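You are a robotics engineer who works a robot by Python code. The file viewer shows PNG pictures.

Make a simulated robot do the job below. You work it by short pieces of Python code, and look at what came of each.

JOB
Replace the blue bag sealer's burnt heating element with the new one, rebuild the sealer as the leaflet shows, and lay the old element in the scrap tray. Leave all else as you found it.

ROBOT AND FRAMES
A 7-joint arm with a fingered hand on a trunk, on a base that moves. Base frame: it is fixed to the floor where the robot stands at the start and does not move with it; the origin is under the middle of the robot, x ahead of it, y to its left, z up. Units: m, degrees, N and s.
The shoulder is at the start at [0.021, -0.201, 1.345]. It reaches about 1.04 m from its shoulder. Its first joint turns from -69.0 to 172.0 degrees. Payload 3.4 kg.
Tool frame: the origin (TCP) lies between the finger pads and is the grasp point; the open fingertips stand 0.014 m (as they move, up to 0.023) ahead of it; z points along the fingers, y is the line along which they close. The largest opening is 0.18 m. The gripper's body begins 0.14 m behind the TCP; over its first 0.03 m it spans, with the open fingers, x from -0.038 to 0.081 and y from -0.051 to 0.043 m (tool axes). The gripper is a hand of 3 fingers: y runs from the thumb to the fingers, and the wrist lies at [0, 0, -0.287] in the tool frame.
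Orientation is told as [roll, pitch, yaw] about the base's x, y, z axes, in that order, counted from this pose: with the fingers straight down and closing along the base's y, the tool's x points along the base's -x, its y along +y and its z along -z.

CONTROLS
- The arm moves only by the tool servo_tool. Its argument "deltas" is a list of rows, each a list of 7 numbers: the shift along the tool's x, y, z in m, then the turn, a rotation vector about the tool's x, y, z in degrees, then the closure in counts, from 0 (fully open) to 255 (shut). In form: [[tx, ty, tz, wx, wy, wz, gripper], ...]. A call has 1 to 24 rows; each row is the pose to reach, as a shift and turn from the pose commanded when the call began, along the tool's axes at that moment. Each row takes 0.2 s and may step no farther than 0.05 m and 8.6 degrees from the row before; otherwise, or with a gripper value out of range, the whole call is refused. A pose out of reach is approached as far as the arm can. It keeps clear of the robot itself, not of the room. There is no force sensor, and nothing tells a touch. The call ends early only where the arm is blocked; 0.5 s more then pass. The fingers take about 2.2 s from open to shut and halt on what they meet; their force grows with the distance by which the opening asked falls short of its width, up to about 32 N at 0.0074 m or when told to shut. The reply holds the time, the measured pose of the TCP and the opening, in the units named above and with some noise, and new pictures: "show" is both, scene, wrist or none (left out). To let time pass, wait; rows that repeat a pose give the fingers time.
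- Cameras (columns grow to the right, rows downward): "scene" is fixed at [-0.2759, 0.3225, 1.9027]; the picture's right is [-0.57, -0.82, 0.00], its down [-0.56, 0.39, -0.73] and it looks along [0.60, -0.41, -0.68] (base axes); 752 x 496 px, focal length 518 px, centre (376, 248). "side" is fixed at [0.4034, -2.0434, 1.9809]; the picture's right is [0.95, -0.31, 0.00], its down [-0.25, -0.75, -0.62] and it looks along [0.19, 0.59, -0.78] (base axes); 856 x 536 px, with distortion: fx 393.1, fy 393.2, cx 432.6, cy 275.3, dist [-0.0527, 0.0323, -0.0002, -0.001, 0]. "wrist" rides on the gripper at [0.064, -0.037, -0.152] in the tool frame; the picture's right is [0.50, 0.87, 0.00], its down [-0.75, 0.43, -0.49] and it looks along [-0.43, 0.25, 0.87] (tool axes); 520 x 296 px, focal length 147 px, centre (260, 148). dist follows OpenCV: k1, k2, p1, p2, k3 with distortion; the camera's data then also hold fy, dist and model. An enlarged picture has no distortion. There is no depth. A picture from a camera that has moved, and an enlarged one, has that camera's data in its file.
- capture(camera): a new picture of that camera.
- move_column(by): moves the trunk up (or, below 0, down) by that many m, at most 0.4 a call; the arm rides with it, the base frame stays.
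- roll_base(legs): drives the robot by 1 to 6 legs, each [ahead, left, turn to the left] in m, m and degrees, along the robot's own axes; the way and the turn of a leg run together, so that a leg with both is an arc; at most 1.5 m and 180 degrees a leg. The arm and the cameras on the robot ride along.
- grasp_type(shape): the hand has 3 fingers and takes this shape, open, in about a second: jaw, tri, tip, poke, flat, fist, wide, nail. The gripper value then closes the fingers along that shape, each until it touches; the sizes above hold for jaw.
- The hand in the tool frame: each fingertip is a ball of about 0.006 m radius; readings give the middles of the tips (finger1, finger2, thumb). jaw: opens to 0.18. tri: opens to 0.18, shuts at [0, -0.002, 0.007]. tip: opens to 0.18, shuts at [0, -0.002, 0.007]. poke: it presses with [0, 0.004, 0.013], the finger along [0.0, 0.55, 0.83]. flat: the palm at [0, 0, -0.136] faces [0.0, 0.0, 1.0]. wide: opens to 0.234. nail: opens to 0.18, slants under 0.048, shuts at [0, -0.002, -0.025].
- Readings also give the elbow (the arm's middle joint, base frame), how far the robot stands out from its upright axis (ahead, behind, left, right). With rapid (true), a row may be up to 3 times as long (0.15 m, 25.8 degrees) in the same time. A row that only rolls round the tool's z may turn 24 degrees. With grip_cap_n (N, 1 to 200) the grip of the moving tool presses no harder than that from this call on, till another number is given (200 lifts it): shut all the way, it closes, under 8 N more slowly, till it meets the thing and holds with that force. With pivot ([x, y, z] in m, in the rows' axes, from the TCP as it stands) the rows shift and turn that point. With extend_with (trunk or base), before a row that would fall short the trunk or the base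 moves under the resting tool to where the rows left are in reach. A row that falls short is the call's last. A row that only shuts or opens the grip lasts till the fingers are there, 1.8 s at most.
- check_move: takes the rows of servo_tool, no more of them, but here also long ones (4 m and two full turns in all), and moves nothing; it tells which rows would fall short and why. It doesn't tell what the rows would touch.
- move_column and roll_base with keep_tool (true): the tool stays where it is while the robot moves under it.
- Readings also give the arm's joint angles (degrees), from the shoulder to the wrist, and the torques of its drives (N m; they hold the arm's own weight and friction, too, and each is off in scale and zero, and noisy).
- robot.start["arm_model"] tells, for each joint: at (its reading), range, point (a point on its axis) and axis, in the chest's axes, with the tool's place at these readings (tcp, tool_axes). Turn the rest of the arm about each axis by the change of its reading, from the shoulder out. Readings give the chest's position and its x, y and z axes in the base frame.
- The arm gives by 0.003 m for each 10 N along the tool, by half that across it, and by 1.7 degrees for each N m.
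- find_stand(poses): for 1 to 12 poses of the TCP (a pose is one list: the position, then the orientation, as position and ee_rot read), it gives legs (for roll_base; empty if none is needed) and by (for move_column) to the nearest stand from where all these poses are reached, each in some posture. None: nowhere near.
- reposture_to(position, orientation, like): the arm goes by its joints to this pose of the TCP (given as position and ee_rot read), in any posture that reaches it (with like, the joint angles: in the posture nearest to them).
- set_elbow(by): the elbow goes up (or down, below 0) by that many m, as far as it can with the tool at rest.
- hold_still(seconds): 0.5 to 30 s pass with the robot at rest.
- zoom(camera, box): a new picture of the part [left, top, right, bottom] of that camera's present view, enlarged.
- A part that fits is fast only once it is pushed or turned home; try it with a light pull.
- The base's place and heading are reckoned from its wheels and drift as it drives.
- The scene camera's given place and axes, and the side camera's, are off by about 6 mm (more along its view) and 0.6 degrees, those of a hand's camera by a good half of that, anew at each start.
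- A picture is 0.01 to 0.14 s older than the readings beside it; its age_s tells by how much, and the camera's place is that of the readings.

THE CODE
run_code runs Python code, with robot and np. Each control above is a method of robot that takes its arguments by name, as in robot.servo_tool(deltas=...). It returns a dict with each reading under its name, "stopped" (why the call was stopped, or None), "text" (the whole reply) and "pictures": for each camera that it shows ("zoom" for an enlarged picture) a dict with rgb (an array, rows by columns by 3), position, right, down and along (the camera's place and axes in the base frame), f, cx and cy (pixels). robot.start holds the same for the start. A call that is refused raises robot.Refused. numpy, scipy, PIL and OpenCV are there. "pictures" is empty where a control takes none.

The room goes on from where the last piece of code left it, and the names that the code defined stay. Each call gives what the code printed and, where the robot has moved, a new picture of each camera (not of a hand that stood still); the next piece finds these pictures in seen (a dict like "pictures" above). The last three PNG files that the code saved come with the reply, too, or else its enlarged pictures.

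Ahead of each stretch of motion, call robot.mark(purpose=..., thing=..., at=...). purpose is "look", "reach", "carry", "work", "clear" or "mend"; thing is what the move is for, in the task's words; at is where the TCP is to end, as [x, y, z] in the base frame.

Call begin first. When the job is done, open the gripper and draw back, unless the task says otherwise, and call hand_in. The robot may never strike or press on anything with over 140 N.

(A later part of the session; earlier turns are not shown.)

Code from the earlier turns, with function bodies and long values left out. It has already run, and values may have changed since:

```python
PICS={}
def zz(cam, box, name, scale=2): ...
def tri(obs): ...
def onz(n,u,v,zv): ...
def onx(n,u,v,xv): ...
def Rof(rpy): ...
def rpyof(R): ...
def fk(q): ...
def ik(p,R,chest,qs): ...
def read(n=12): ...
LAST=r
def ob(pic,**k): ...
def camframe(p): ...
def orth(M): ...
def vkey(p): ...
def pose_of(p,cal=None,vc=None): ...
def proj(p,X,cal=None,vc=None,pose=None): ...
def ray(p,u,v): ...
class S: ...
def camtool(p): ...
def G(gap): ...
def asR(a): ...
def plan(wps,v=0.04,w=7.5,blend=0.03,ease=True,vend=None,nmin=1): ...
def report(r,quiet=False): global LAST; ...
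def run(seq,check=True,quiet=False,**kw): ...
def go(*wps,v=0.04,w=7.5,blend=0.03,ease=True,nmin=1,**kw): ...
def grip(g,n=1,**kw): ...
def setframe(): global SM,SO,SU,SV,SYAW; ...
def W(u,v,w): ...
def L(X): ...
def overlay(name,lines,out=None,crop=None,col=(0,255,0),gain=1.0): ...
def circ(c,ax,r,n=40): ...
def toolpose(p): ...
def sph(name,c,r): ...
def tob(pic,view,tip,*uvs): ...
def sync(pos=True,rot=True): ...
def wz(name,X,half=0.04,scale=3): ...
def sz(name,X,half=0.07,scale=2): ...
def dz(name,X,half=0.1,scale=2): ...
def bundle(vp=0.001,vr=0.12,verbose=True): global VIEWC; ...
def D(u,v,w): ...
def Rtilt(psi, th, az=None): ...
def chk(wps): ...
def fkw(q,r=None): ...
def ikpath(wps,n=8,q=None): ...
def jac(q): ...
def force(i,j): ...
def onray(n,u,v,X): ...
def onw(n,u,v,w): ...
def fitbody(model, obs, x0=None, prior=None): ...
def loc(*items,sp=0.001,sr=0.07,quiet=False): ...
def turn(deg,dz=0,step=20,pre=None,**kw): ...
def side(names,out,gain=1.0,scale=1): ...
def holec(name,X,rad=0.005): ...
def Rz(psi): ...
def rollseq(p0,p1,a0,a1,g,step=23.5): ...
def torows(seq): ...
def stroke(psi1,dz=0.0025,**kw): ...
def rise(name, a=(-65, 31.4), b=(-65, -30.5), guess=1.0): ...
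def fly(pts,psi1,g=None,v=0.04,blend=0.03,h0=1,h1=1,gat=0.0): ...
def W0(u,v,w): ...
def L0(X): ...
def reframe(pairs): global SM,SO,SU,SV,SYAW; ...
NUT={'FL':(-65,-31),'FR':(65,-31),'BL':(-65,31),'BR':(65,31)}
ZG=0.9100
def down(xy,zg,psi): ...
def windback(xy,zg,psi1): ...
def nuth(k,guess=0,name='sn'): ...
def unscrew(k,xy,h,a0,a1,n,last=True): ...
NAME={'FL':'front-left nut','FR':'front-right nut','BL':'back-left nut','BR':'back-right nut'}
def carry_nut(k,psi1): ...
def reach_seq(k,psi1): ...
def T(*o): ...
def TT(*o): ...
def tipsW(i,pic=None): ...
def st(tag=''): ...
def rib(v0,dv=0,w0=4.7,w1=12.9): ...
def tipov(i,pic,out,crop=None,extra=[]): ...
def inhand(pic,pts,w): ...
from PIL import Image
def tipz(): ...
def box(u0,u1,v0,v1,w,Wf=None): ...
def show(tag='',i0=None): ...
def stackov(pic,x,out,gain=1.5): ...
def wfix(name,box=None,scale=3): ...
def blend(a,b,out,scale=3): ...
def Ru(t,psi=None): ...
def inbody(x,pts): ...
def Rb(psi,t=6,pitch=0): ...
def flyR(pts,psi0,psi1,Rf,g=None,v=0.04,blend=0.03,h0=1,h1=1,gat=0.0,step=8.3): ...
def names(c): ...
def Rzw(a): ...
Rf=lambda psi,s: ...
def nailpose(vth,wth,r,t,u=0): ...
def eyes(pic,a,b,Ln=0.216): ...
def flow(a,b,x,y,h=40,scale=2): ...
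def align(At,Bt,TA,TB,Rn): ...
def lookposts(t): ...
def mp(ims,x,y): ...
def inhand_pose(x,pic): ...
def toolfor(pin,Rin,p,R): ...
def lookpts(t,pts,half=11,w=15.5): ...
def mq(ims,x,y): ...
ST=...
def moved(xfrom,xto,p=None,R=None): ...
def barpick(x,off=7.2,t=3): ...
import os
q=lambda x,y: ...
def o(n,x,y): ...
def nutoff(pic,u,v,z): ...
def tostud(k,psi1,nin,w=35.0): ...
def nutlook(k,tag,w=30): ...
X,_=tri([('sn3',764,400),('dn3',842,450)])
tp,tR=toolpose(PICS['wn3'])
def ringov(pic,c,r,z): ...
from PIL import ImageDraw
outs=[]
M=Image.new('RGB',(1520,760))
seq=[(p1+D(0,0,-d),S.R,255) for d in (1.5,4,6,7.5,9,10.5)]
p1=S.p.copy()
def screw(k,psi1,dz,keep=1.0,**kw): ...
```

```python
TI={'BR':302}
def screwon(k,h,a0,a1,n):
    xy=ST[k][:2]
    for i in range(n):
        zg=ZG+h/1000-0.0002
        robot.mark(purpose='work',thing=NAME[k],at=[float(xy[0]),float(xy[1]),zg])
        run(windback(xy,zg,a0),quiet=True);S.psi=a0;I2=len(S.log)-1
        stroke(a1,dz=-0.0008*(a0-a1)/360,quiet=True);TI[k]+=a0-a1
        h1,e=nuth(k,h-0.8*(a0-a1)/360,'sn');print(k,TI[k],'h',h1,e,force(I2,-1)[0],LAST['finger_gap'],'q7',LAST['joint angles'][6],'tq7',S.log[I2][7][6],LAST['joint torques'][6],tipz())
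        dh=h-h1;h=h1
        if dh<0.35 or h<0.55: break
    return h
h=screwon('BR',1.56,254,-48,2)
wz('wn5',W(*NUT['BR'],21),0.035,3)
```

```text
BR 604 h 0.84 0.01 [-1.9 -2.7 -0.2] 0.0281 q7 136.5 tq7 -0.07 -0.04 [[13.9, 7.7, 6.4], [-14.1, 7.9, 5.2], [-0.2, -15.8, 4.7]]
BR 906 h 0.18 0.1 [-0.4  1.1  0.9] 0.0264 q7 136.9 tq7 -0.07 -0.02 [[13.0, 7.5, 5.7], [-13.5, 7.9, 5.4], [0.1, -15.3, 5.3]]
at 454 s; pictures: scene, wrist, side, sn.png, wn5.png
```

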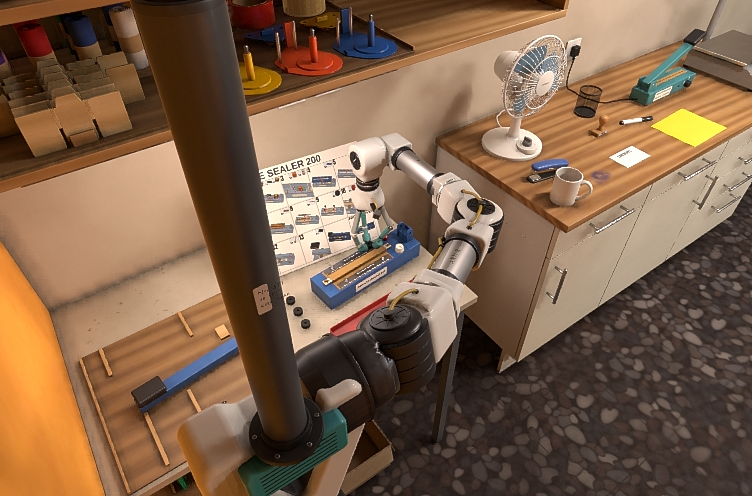

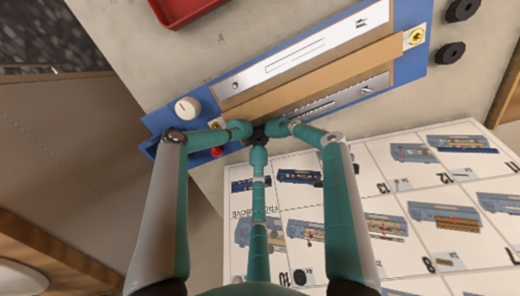

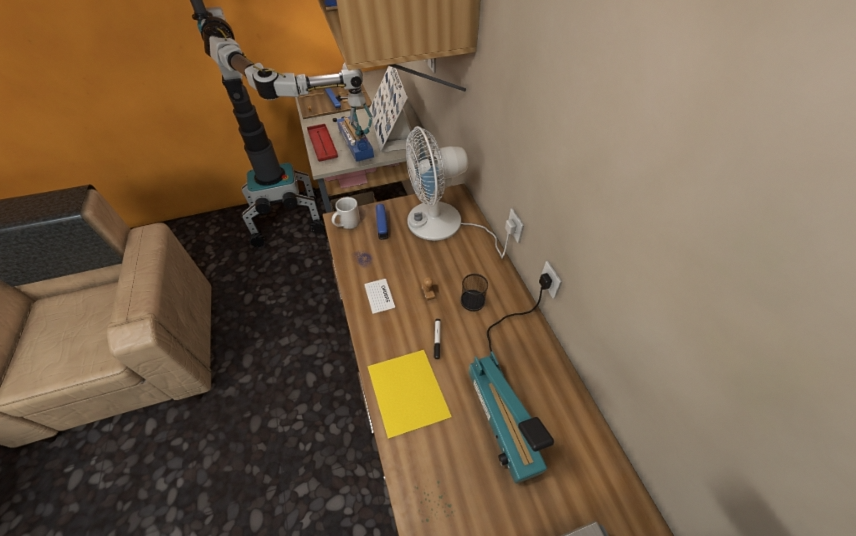

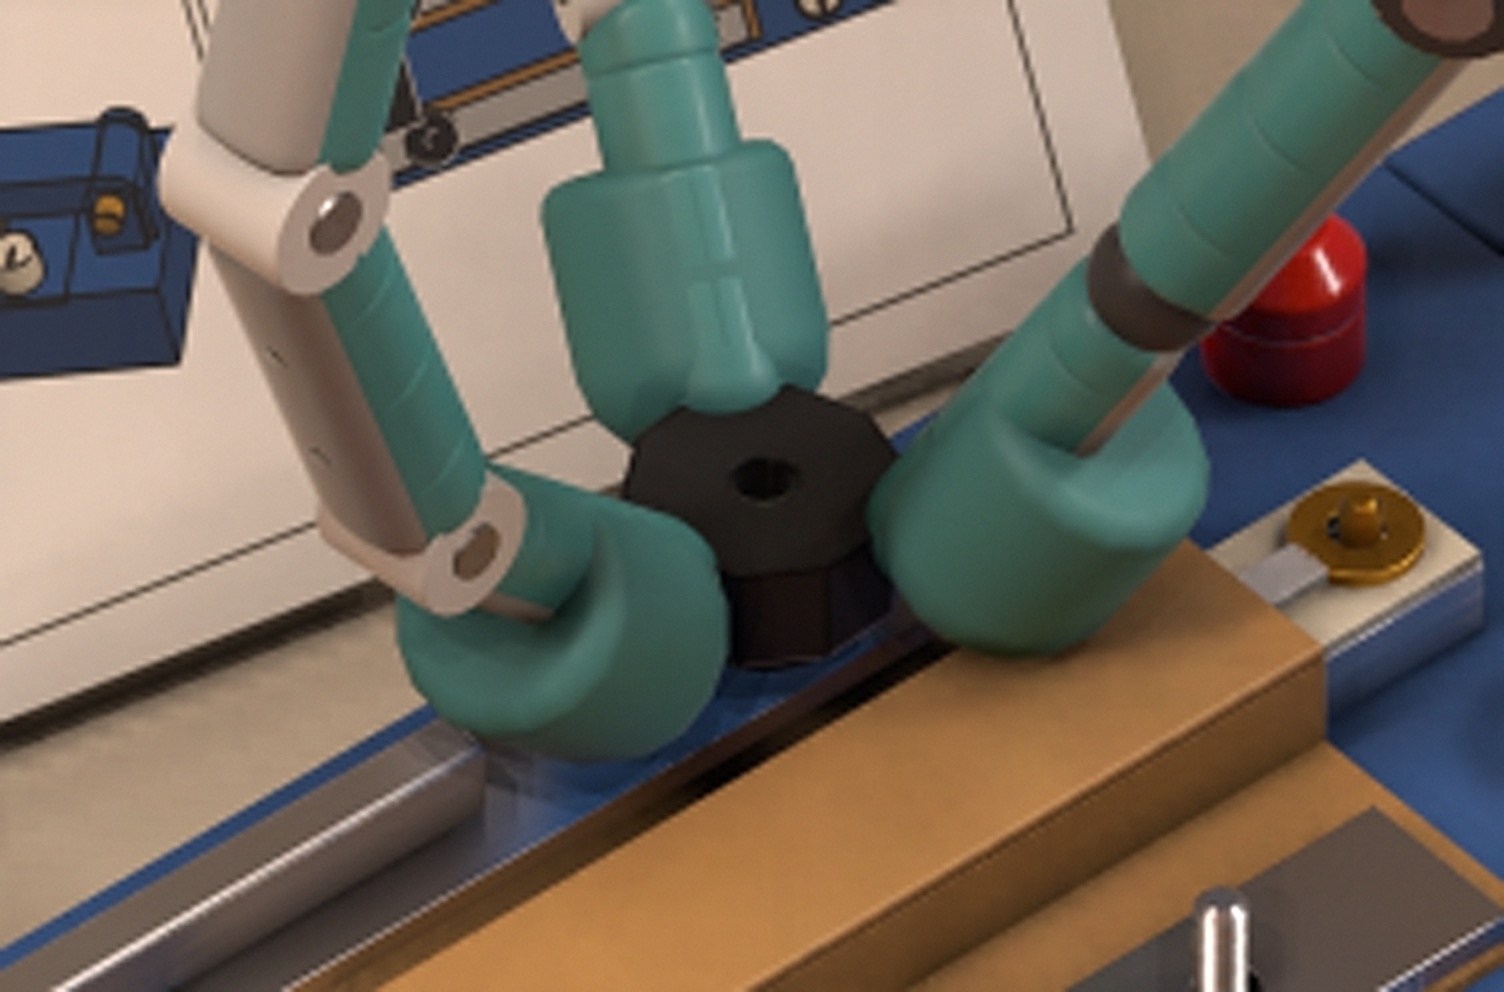

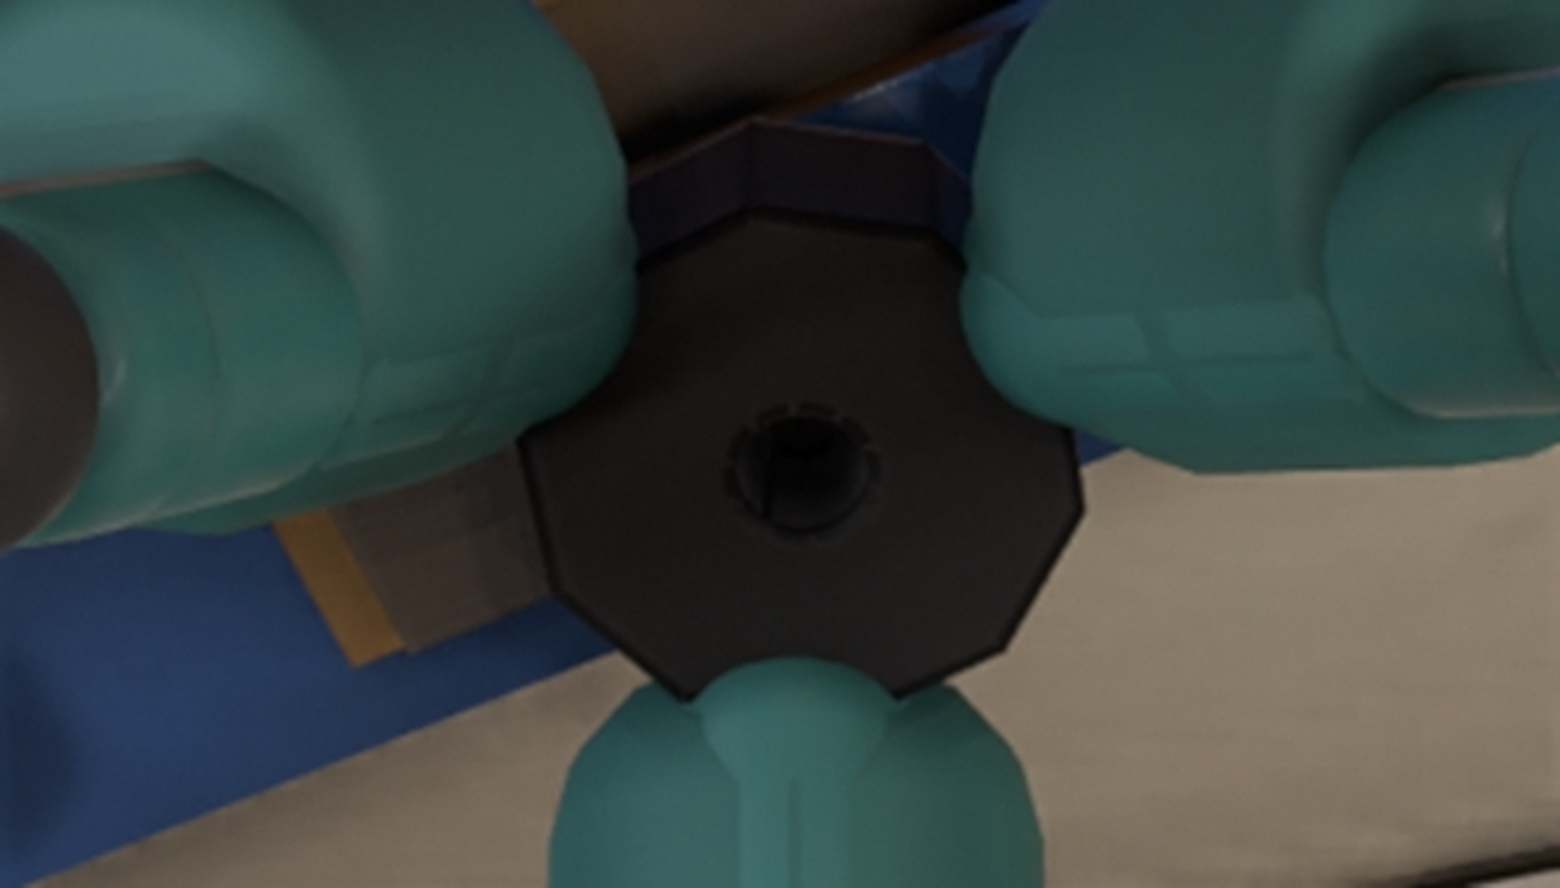

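```python
def nutcrop(k,name):
    wz(name,S.p+[0,0,-0.003],0.035,1.5);im=Image.open(name+'.png').convert('RGB');w,h=im.size
    im=im.crop((w//2-h//2,0,w//2+h//2,h)).resize((380,380))
    return Image.fromarray(np.clip((np.array(im)/255.)**(1/2.0)*255,0,255).astype('uint8'))
def mosaic(ims,name='mos'):
    n=min(len(ims),4);M=Image.new('RGB',(380*n,380*((len(ims)+n-1)//n)))
    for i,c in enumerate(ims): M.paste(c,(i%n*380,i//n*380))
    M.save(name+'.png')
def home(k,h,a0,amin,first,step=24,lim=0.13):
    xy=ST[k][:2];zg=ZG+h/1000-0.0002
    robot.mark(purpose='work',thing=NAME[k],at=[float(xy[0]),float(xy[1]),zg])
    run(windback(xy,zg,a0),quiet=True);S.psi=a0;t0=LAST['joint torques'][6];ims=[nutcrop(k,'nc')]
    d=first
    while S.psi-d>=amin:
        p=S.p.copy();run(rollseq(p,p+[0,0,-0.0008*d/360],S.psi,S.psi-d,255,step=12.1 if d<30 else 20),quiet=True);S.psi-=d;TI[k]+=d
        tq=LAST['joint torques'][6];ims.append(nutcrop(k,'nc'));print(TI[k],S.psi,'tq7',tq,'q7',LAST['joint angles'][6],tipz())
        if tq-(-0.06)>lim: break
        d=step
    print('h',nuth(k,0,'sn'));mosaic(ims)
home('BR',0.15,120,-70,40)
```

```text
946 80 tq7 -0.02 q7 8.9 [[14.1, 6.8, 6.0], [-10.6, 8.7, 5.4], [-0.3, -16.4, 5.6]]
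970 56 tq7 -0.02 q7 32.6 [[13.9, 8.1, 5.9], [-11.5, 7.6, 5.4], [-0.3, -16.4, 5.6]]
994 32 tq7 0.0 q7 56.6 [[13.9, 8.1, 5.9], [-11.5, 7.6, 5.4], [0.4, -15.6, 5.7]]
1018 8 tq7 -0.03 q7 80.3 [[13.0, 8.2, 5.8], [-13.5, 7.0, 5.2], [0.4, -15.6, 5.7]]
1042 -16 tq7 0.02 q7 104.5 [[13.0, 8.2, 5.8], [-13.5, 7.0, 5.2], [0.4, -15.6, 5.7]]
1066 -40 tq7 -0.02 q7 128.5 [[13.0, 8.2, 5.8], [-13.5, 7.0, 5.2], [0.4, -15.6, 5.7]]
1090 -64 tq7 -0.02 q7 152.2 [[13.0, 8.2, 5.8], [-13.5, 7.0, 5.2], [0.4, -15.6, 5.7]]
h (-0.28, 0.15)
at 463 s; pictures: scene, wrist, side, nc.png, sn.png, mos.png
```

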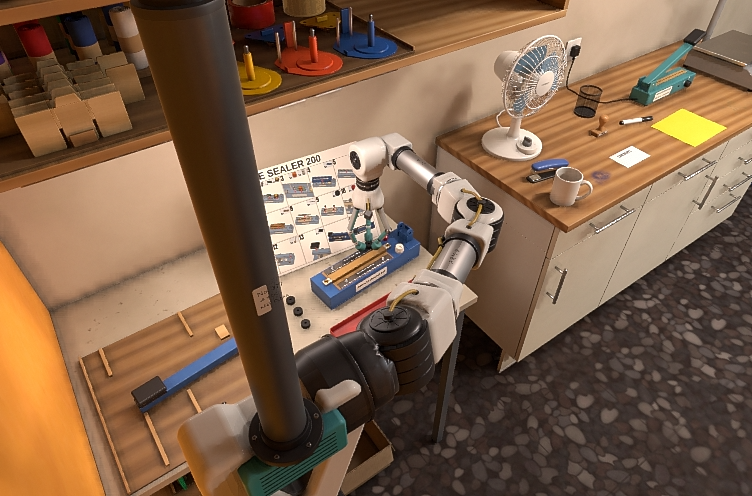

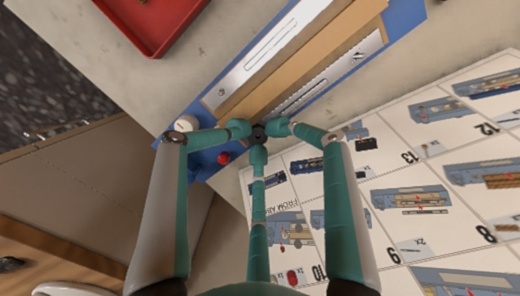

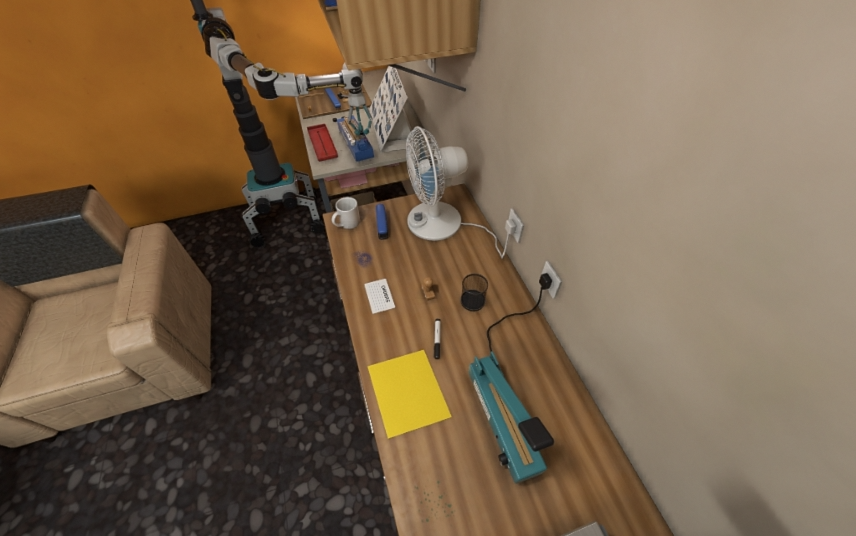

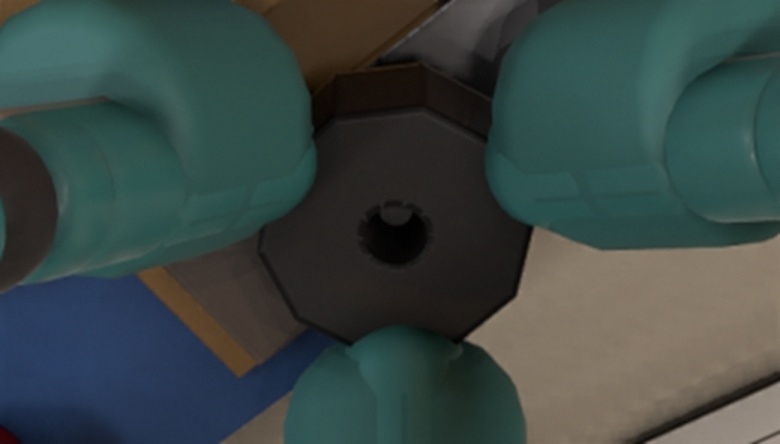

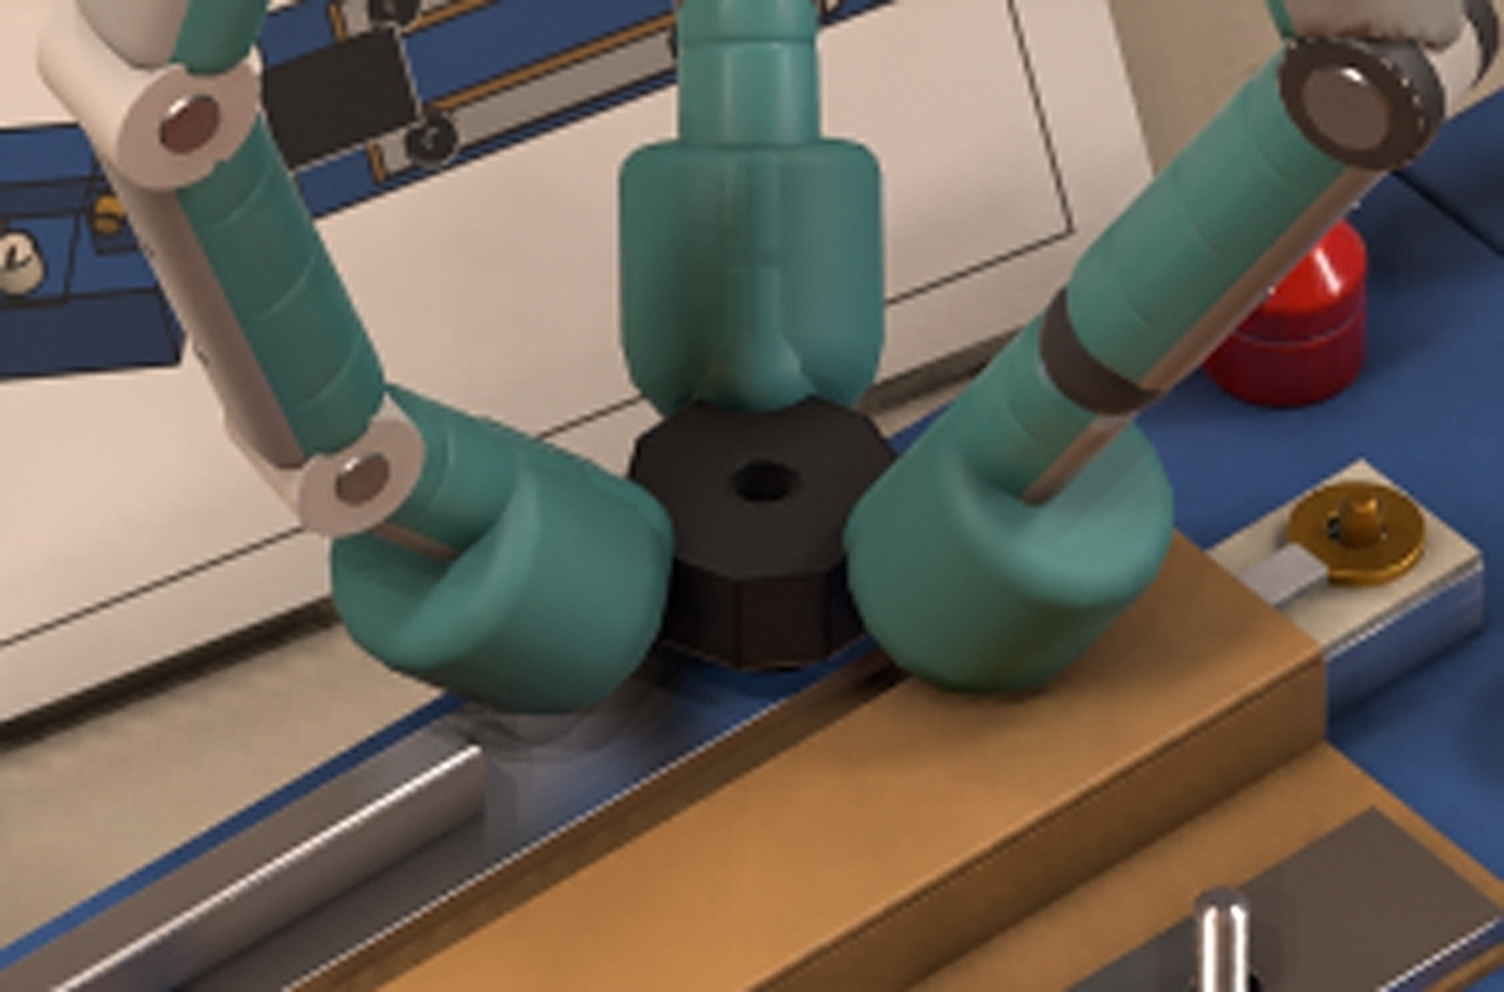

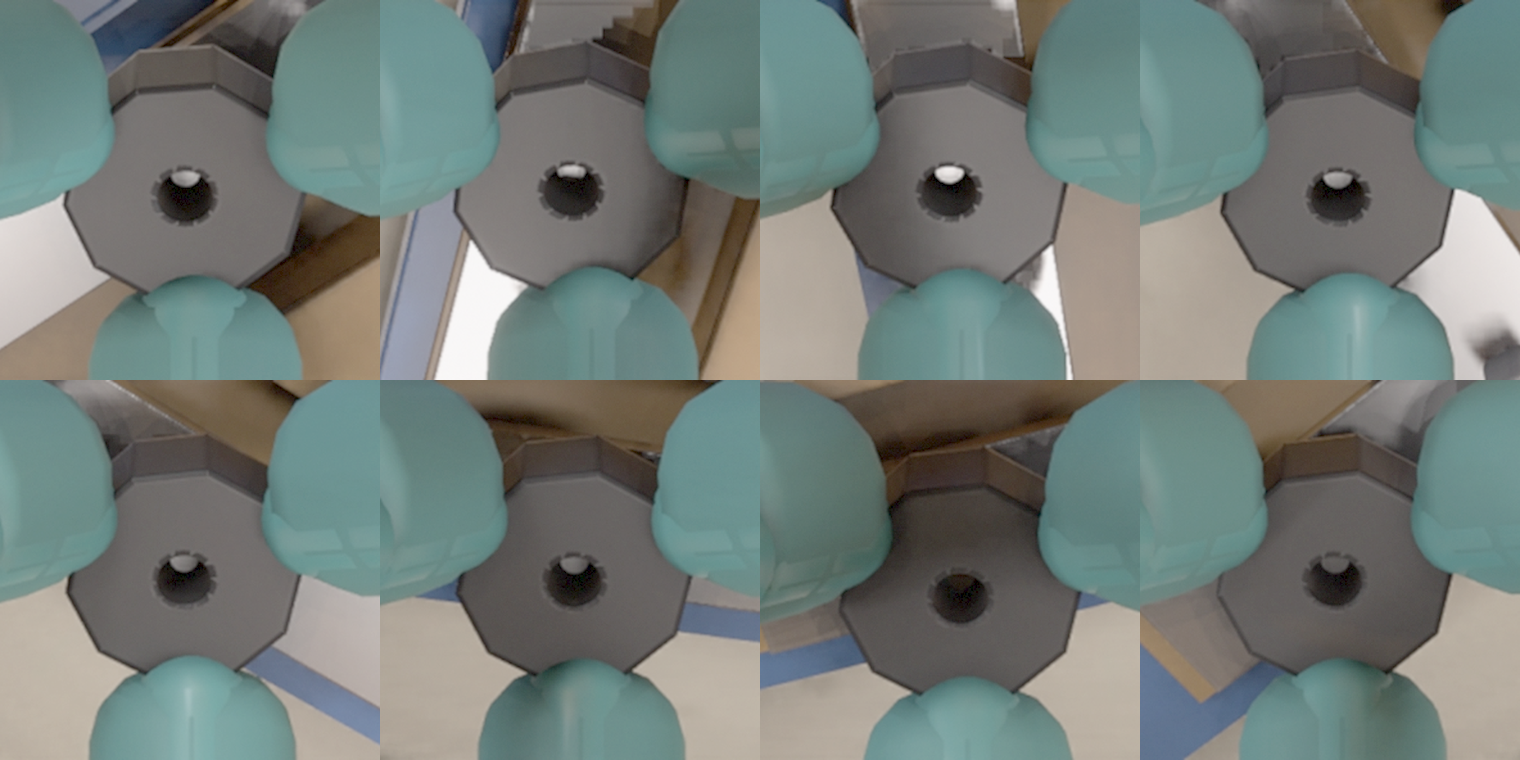

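```python
import glob
fs=sorted(glob.glob('*.png'),key=os.path.getmtime)
out=[]
for f in fs:
    n=f[:-4]
    if n in PICS:
        p=PICS[n]
        try:
            uv=proj(n,W(65,31,21));im=Image.open(f);ok=0<uv[0]<im.size[0] and 0<uv[1]<im.size[1]
        except Exception: ok=False
        pos=np.array(p['position']);cam='S' if pos[2]>1.8 and pos[1]>0 else 'D' if pos[2]>1.8 else 'W'
        if ok and cam!='W': out.append(n+':'+cam+str(int(p['f'])))
print(' '.join(out))
```

```text
c1:D1362 c2:S517 c3:D1220 d3:D5975 d4:D5975 d5:D2509 d8:D5975 s12:S4424 s13:S4424 s14:S2418 d14:D5631 s15:S4424 s15b:S2418 s16:S2418 d16:D4364 s17:S2418 d17:D4364 s18:S2400 d18:D4364 d30:D5975 d35:D4442 d36:D5975 s36c:S7337 d36b:D5975 s41:S8284 s43:S8284 d44:D5975 s46b:S7337 d46:D5975 d47:D5975 d48:D5975 s49:S6264 d49:D5975 d51:D5975 s52:S4756 d52:D5975 d53:D5975 s54:S4756 d54:D5975 d56:D5975 s4:S4278 d1:D5975 dbb1:D5975 sbb1:S4505 dbb2:D5975 sbb2:S4505 dbb3:D5975 sbb3:S4505 dc1:D5975 sc1:S4428 dc2:D5975 sc2:S4428 de0:D5975 de1:D5975 se1:S8284 de2:D5975 se2:S7553 de3:D5975 se3:S7553 se4:S7553 de4:D5975 de5:D5975 se5:S4278 de6:D5975 se6:S4278 dt1:D4101 se7:S4278 dp1:D5975 sp1:S8284 sA1:S8284 dd1:D5975 sA2:S8284 dd2:D5975 sA3:S8284 dd3:D5975 dd4:D5975 ss4:S4278 ddc1:D5975 ssc1:S5334 ssc2:S4278 ddc2:D5975 ssc3:S4278 ddc3:D5975 ssf1:S5334 ddf1:D5975 ddf2:D5975 ssf2:S5334 sf3:S5334 sf4:S5334 df4:D5975 ddg1:D5975 ssg1:S5334 ssg2:S5334 ddg2:D5975 sg3:S5334 dg3:D5975 dn0:D5975 sn3:S8284 dn3:D5975 sn4:S8284 dn4:D5975 sn:S8284
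at 463 s; pictures: none, as the robot has not moved
```

```python
def nuth_old(name,k,guess=0):
    a=np.array(NUT[k],float)
    c=holec(name,W(*a,21.2+guess));ws=np.arange(17,34,0.02);e=[np.linalg.norm(onw(name,*c,w)[:2]-a) for w in ws]
    i=int(np.argmin(e));return round(float(ws[i]-21.2),2),round(float(e[i]),2)
for n in ['s12','s13','s15','s36c','s41','s43','s46b','s49','s52','s54']:
    r=[]
    for k in NUT:
        uv=proj(n,W(*NUT[k],21));im=Image.open(n+'.png')
        if 40<uv[0]<im.size[0]-40 and 40<uv[1]<im.size[1]-40:
            try: r.append((k,nuth_old(n,k)))
            except Exception as ex: pass
    print(n,r)
ims=[]
for n in ['s12','s36c','s41','s46b','s49','s52','s54','sn']:
    X=W(65,31,16);uv=proj(n,X);h=int(PICS[n]['f']*PICS[n]['scale']*0.022/np.linalg.norm(X-PICS[n]['position']))
    im=Image.open(n+'.png').convert('RGB').crop((int(uv[0]-h),int(uv[1]-h),int(uv[0]+h),int(uv[1]+h))).resize((380,380),Image.LANCZOS)
    ims.append(Image.fromarray(np.clip((np.array(im)/255.)**(1/1.8)*255,0,255).astype('uint8')))
mosaic(ims)
```

```text
s12 [('FL', (0.64, 0.68)), ('FR', (0.24, 0.24)), ('BL', (0.72, 2.3)), ('BR', (5.52, 2.64))]
s13 [('FL', (0.58, 0.65)), ('FR', (0.26, 0.31)), ('BL', (4.86, 2.96)), ('BR', (4.52, 3.57))]
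s15 [('FL', (0.6, 0.65)), ('FR', (0.24, 0.31)), ('BL', (-3.7, 4.23)), ('BR', (0.88, 1.89))]
s36c [('FR', (-0.06, 0.05)), ('BR', (-0.22, 0.0))]
s41 [('FR', (-0.0, 0.05)), ('BR', (-0.22, 0.32))]
s43 [('FR', (-4.2, 4.47)), ('BR', (-0.2, 0.21))]
s46b [('FR', (-4.2, 4.58)), ('BR', (3.38, 1.82))]
s49 [('FR', (-4.2, 4.63)), ('BR', (3.4, 1.78))]
s52 [('FL', (6.1, 4.66)), ('FR', (3.36, 1.08)), ('BL', (-4.2, 6.39)), ('BR', (3.34, 1.87))]
s54 [('FL', (5.78, 5.02)), ('FR', (4.6, 0.89)), ('BL', (-4.2, 6.67)), ('BR', (3.32, 1.87))]
at 463 s; pictures: mos.png
```

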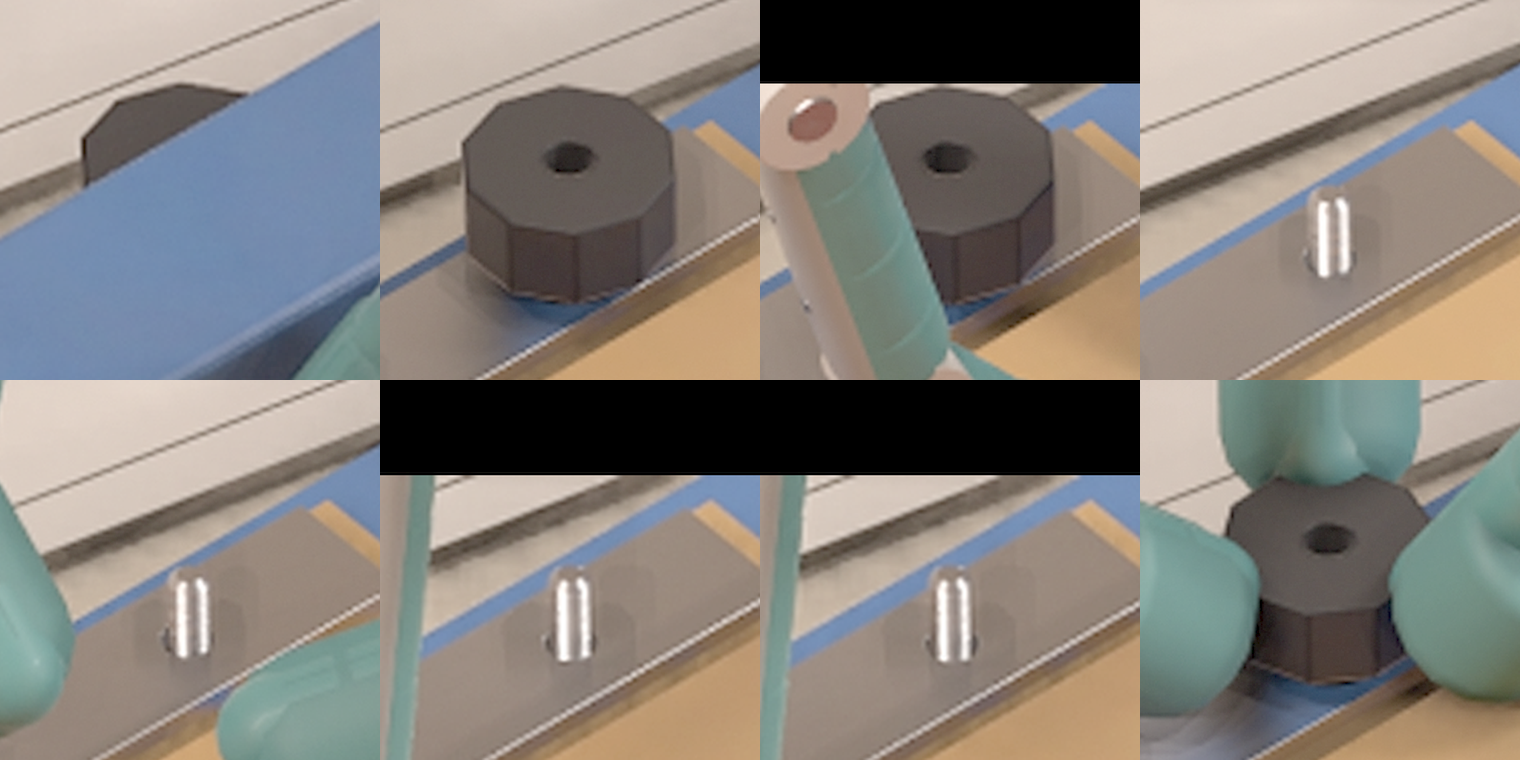

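```python
ims=[nutcrop('BR','nc')]
for d in (9,9):
    p=S.p.copy();run(rollseq(p,p,S.psi,S.psi-d,255),quiet=True);S.psi-=d;TI['BR']+=d
    ims.append(nutcrop('BR','nc'));print(TI['BR'],S.psi,'tq7',LAST['joint torques'][6],'q7',LAST['joint angles'][6],tipz())
print(nuth('BR',0));mosaic(ims)
```

```text
1099 -73 tq7 -0.07 q7 161.7 [[13.9, 7.0, 5.5], [-13.1, 8.6, 5.0], [0.4, -15.6, 5.7]]
1108 -82 tq7 -0.01 q7 170.8 [[13.9, 7.0, 5.5], [-13.1, 8.6, 5.0], [0.4, -15.6, 5.7]]
(-0.34, 0.09)
at 465 s; pictures: scene, wrist, side, nc.png, sn.png, mos.png
```

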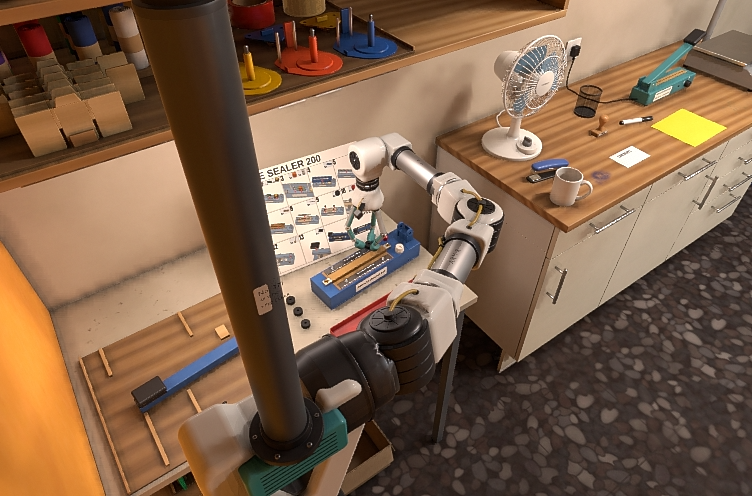

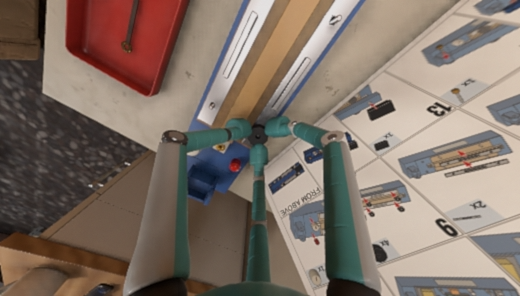

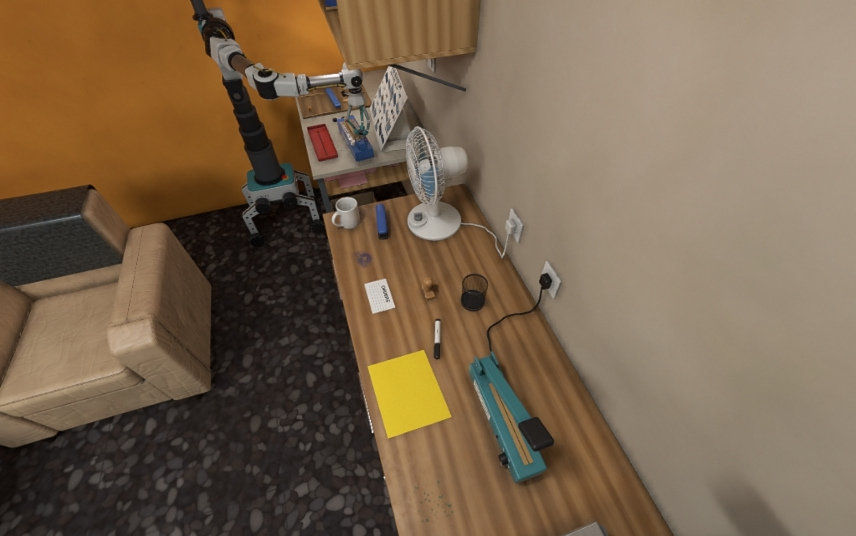

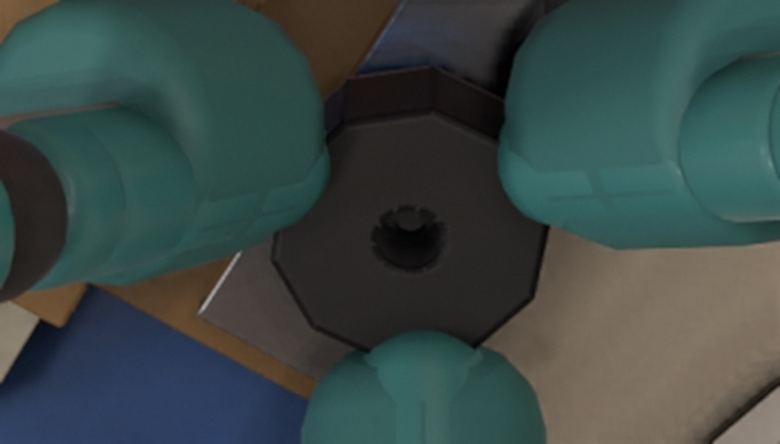

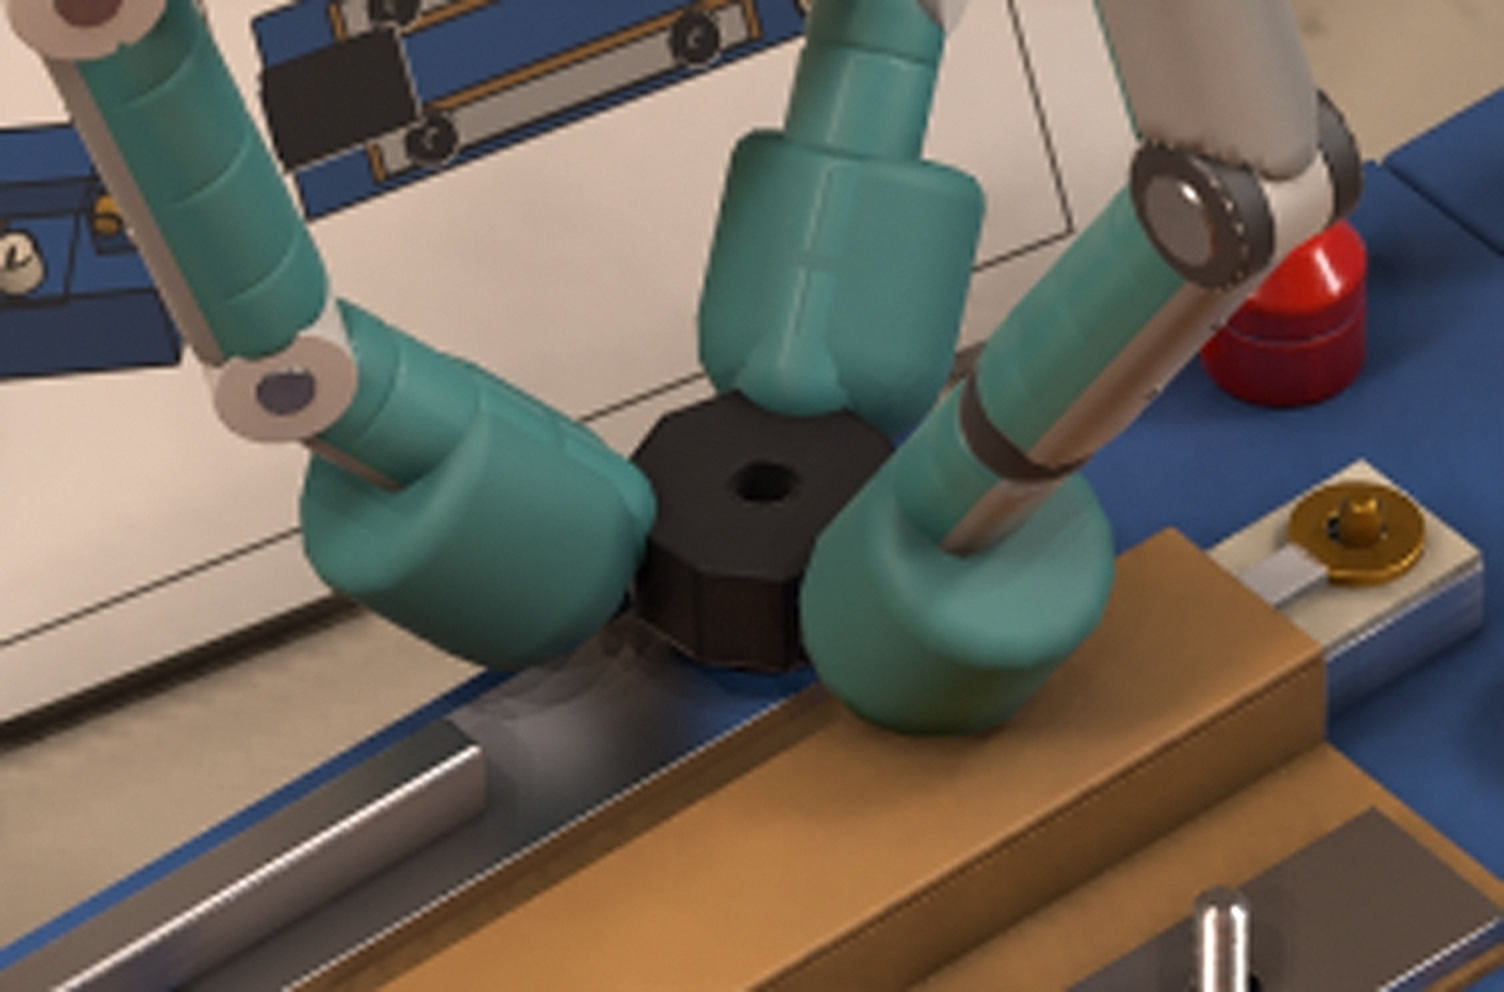

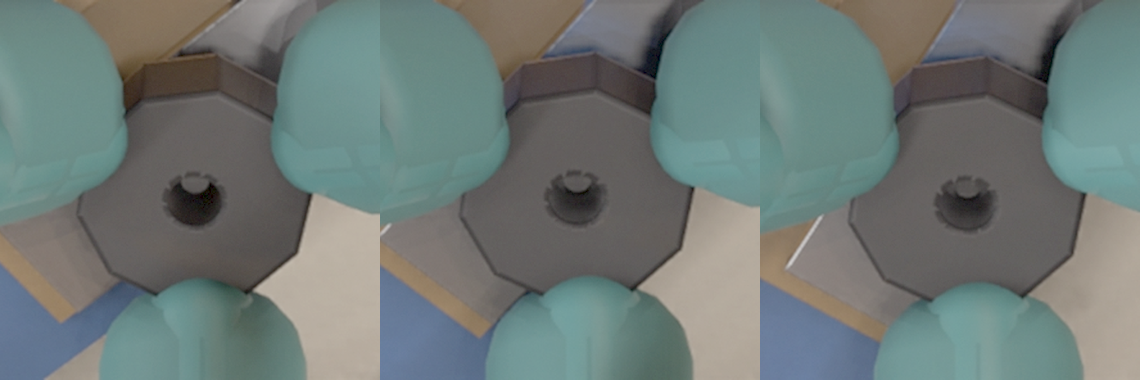

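```python
def home(k,h,a0,amin,first,step=24,lim=0.13,regrip=True):
    xy=ST[k][:2];zg=ZG+h/1000-0.0002
    robot.mark(purpose='work',thing=NAME[k],at=[float(xy[0]),float(xy[1]),zg])
    if regrip: run(windback(xy,zg,a0),quiet=True);S.psi=a0
    ims=[nutcrop(k,'nc')]
    d=first
    while S.psi-d>=amin:
        p=S.p.copy();run(rollseq(p,p+[0,0,-0.0008*d/360],S.psi,S.psi-d,255,step=12.1 if d<30 else 20),quiet=True);S.psi-=d;TI[k]+=d
        tq=LAST['joint torques'][6];ims.append(nutcrop(k,'nc'));print(TI[k],S.psi,'tq7',tq,'q7',LAST['joint angles'][6],tipz(),nuth(k,h,'sn'))
        if tq-(-0.06)>lim: break
        d=step
    mosaic(ims)
home('BR',0.0,85,-40,24)
```

```text
1132 61 tq7 0.02 q7 27.4 [[13.7, 6.7, 6.4], [-13.2, 7.9, 4.3], [0.2, -16.1, 4.5]] (-0.32, 0.04)
1156 37 tq7 0.05 q7 51.2 [[13.9, 7.9, 6.1], [-13.2, 7.9, 4.3], [0.2, -16.1, 4.5]] (-0.48, 0.09)
1180 13 tq7 0.08 q7 75.5 [[13.9, 7.9, 6.1], [-11.8, 8.9, 4.8], [0.2, -16.1, 4.5]] (-0.52, 0.07)
at 471 s; pictures: scene, wrist, side, nc.png, sn.png, mos.png
```

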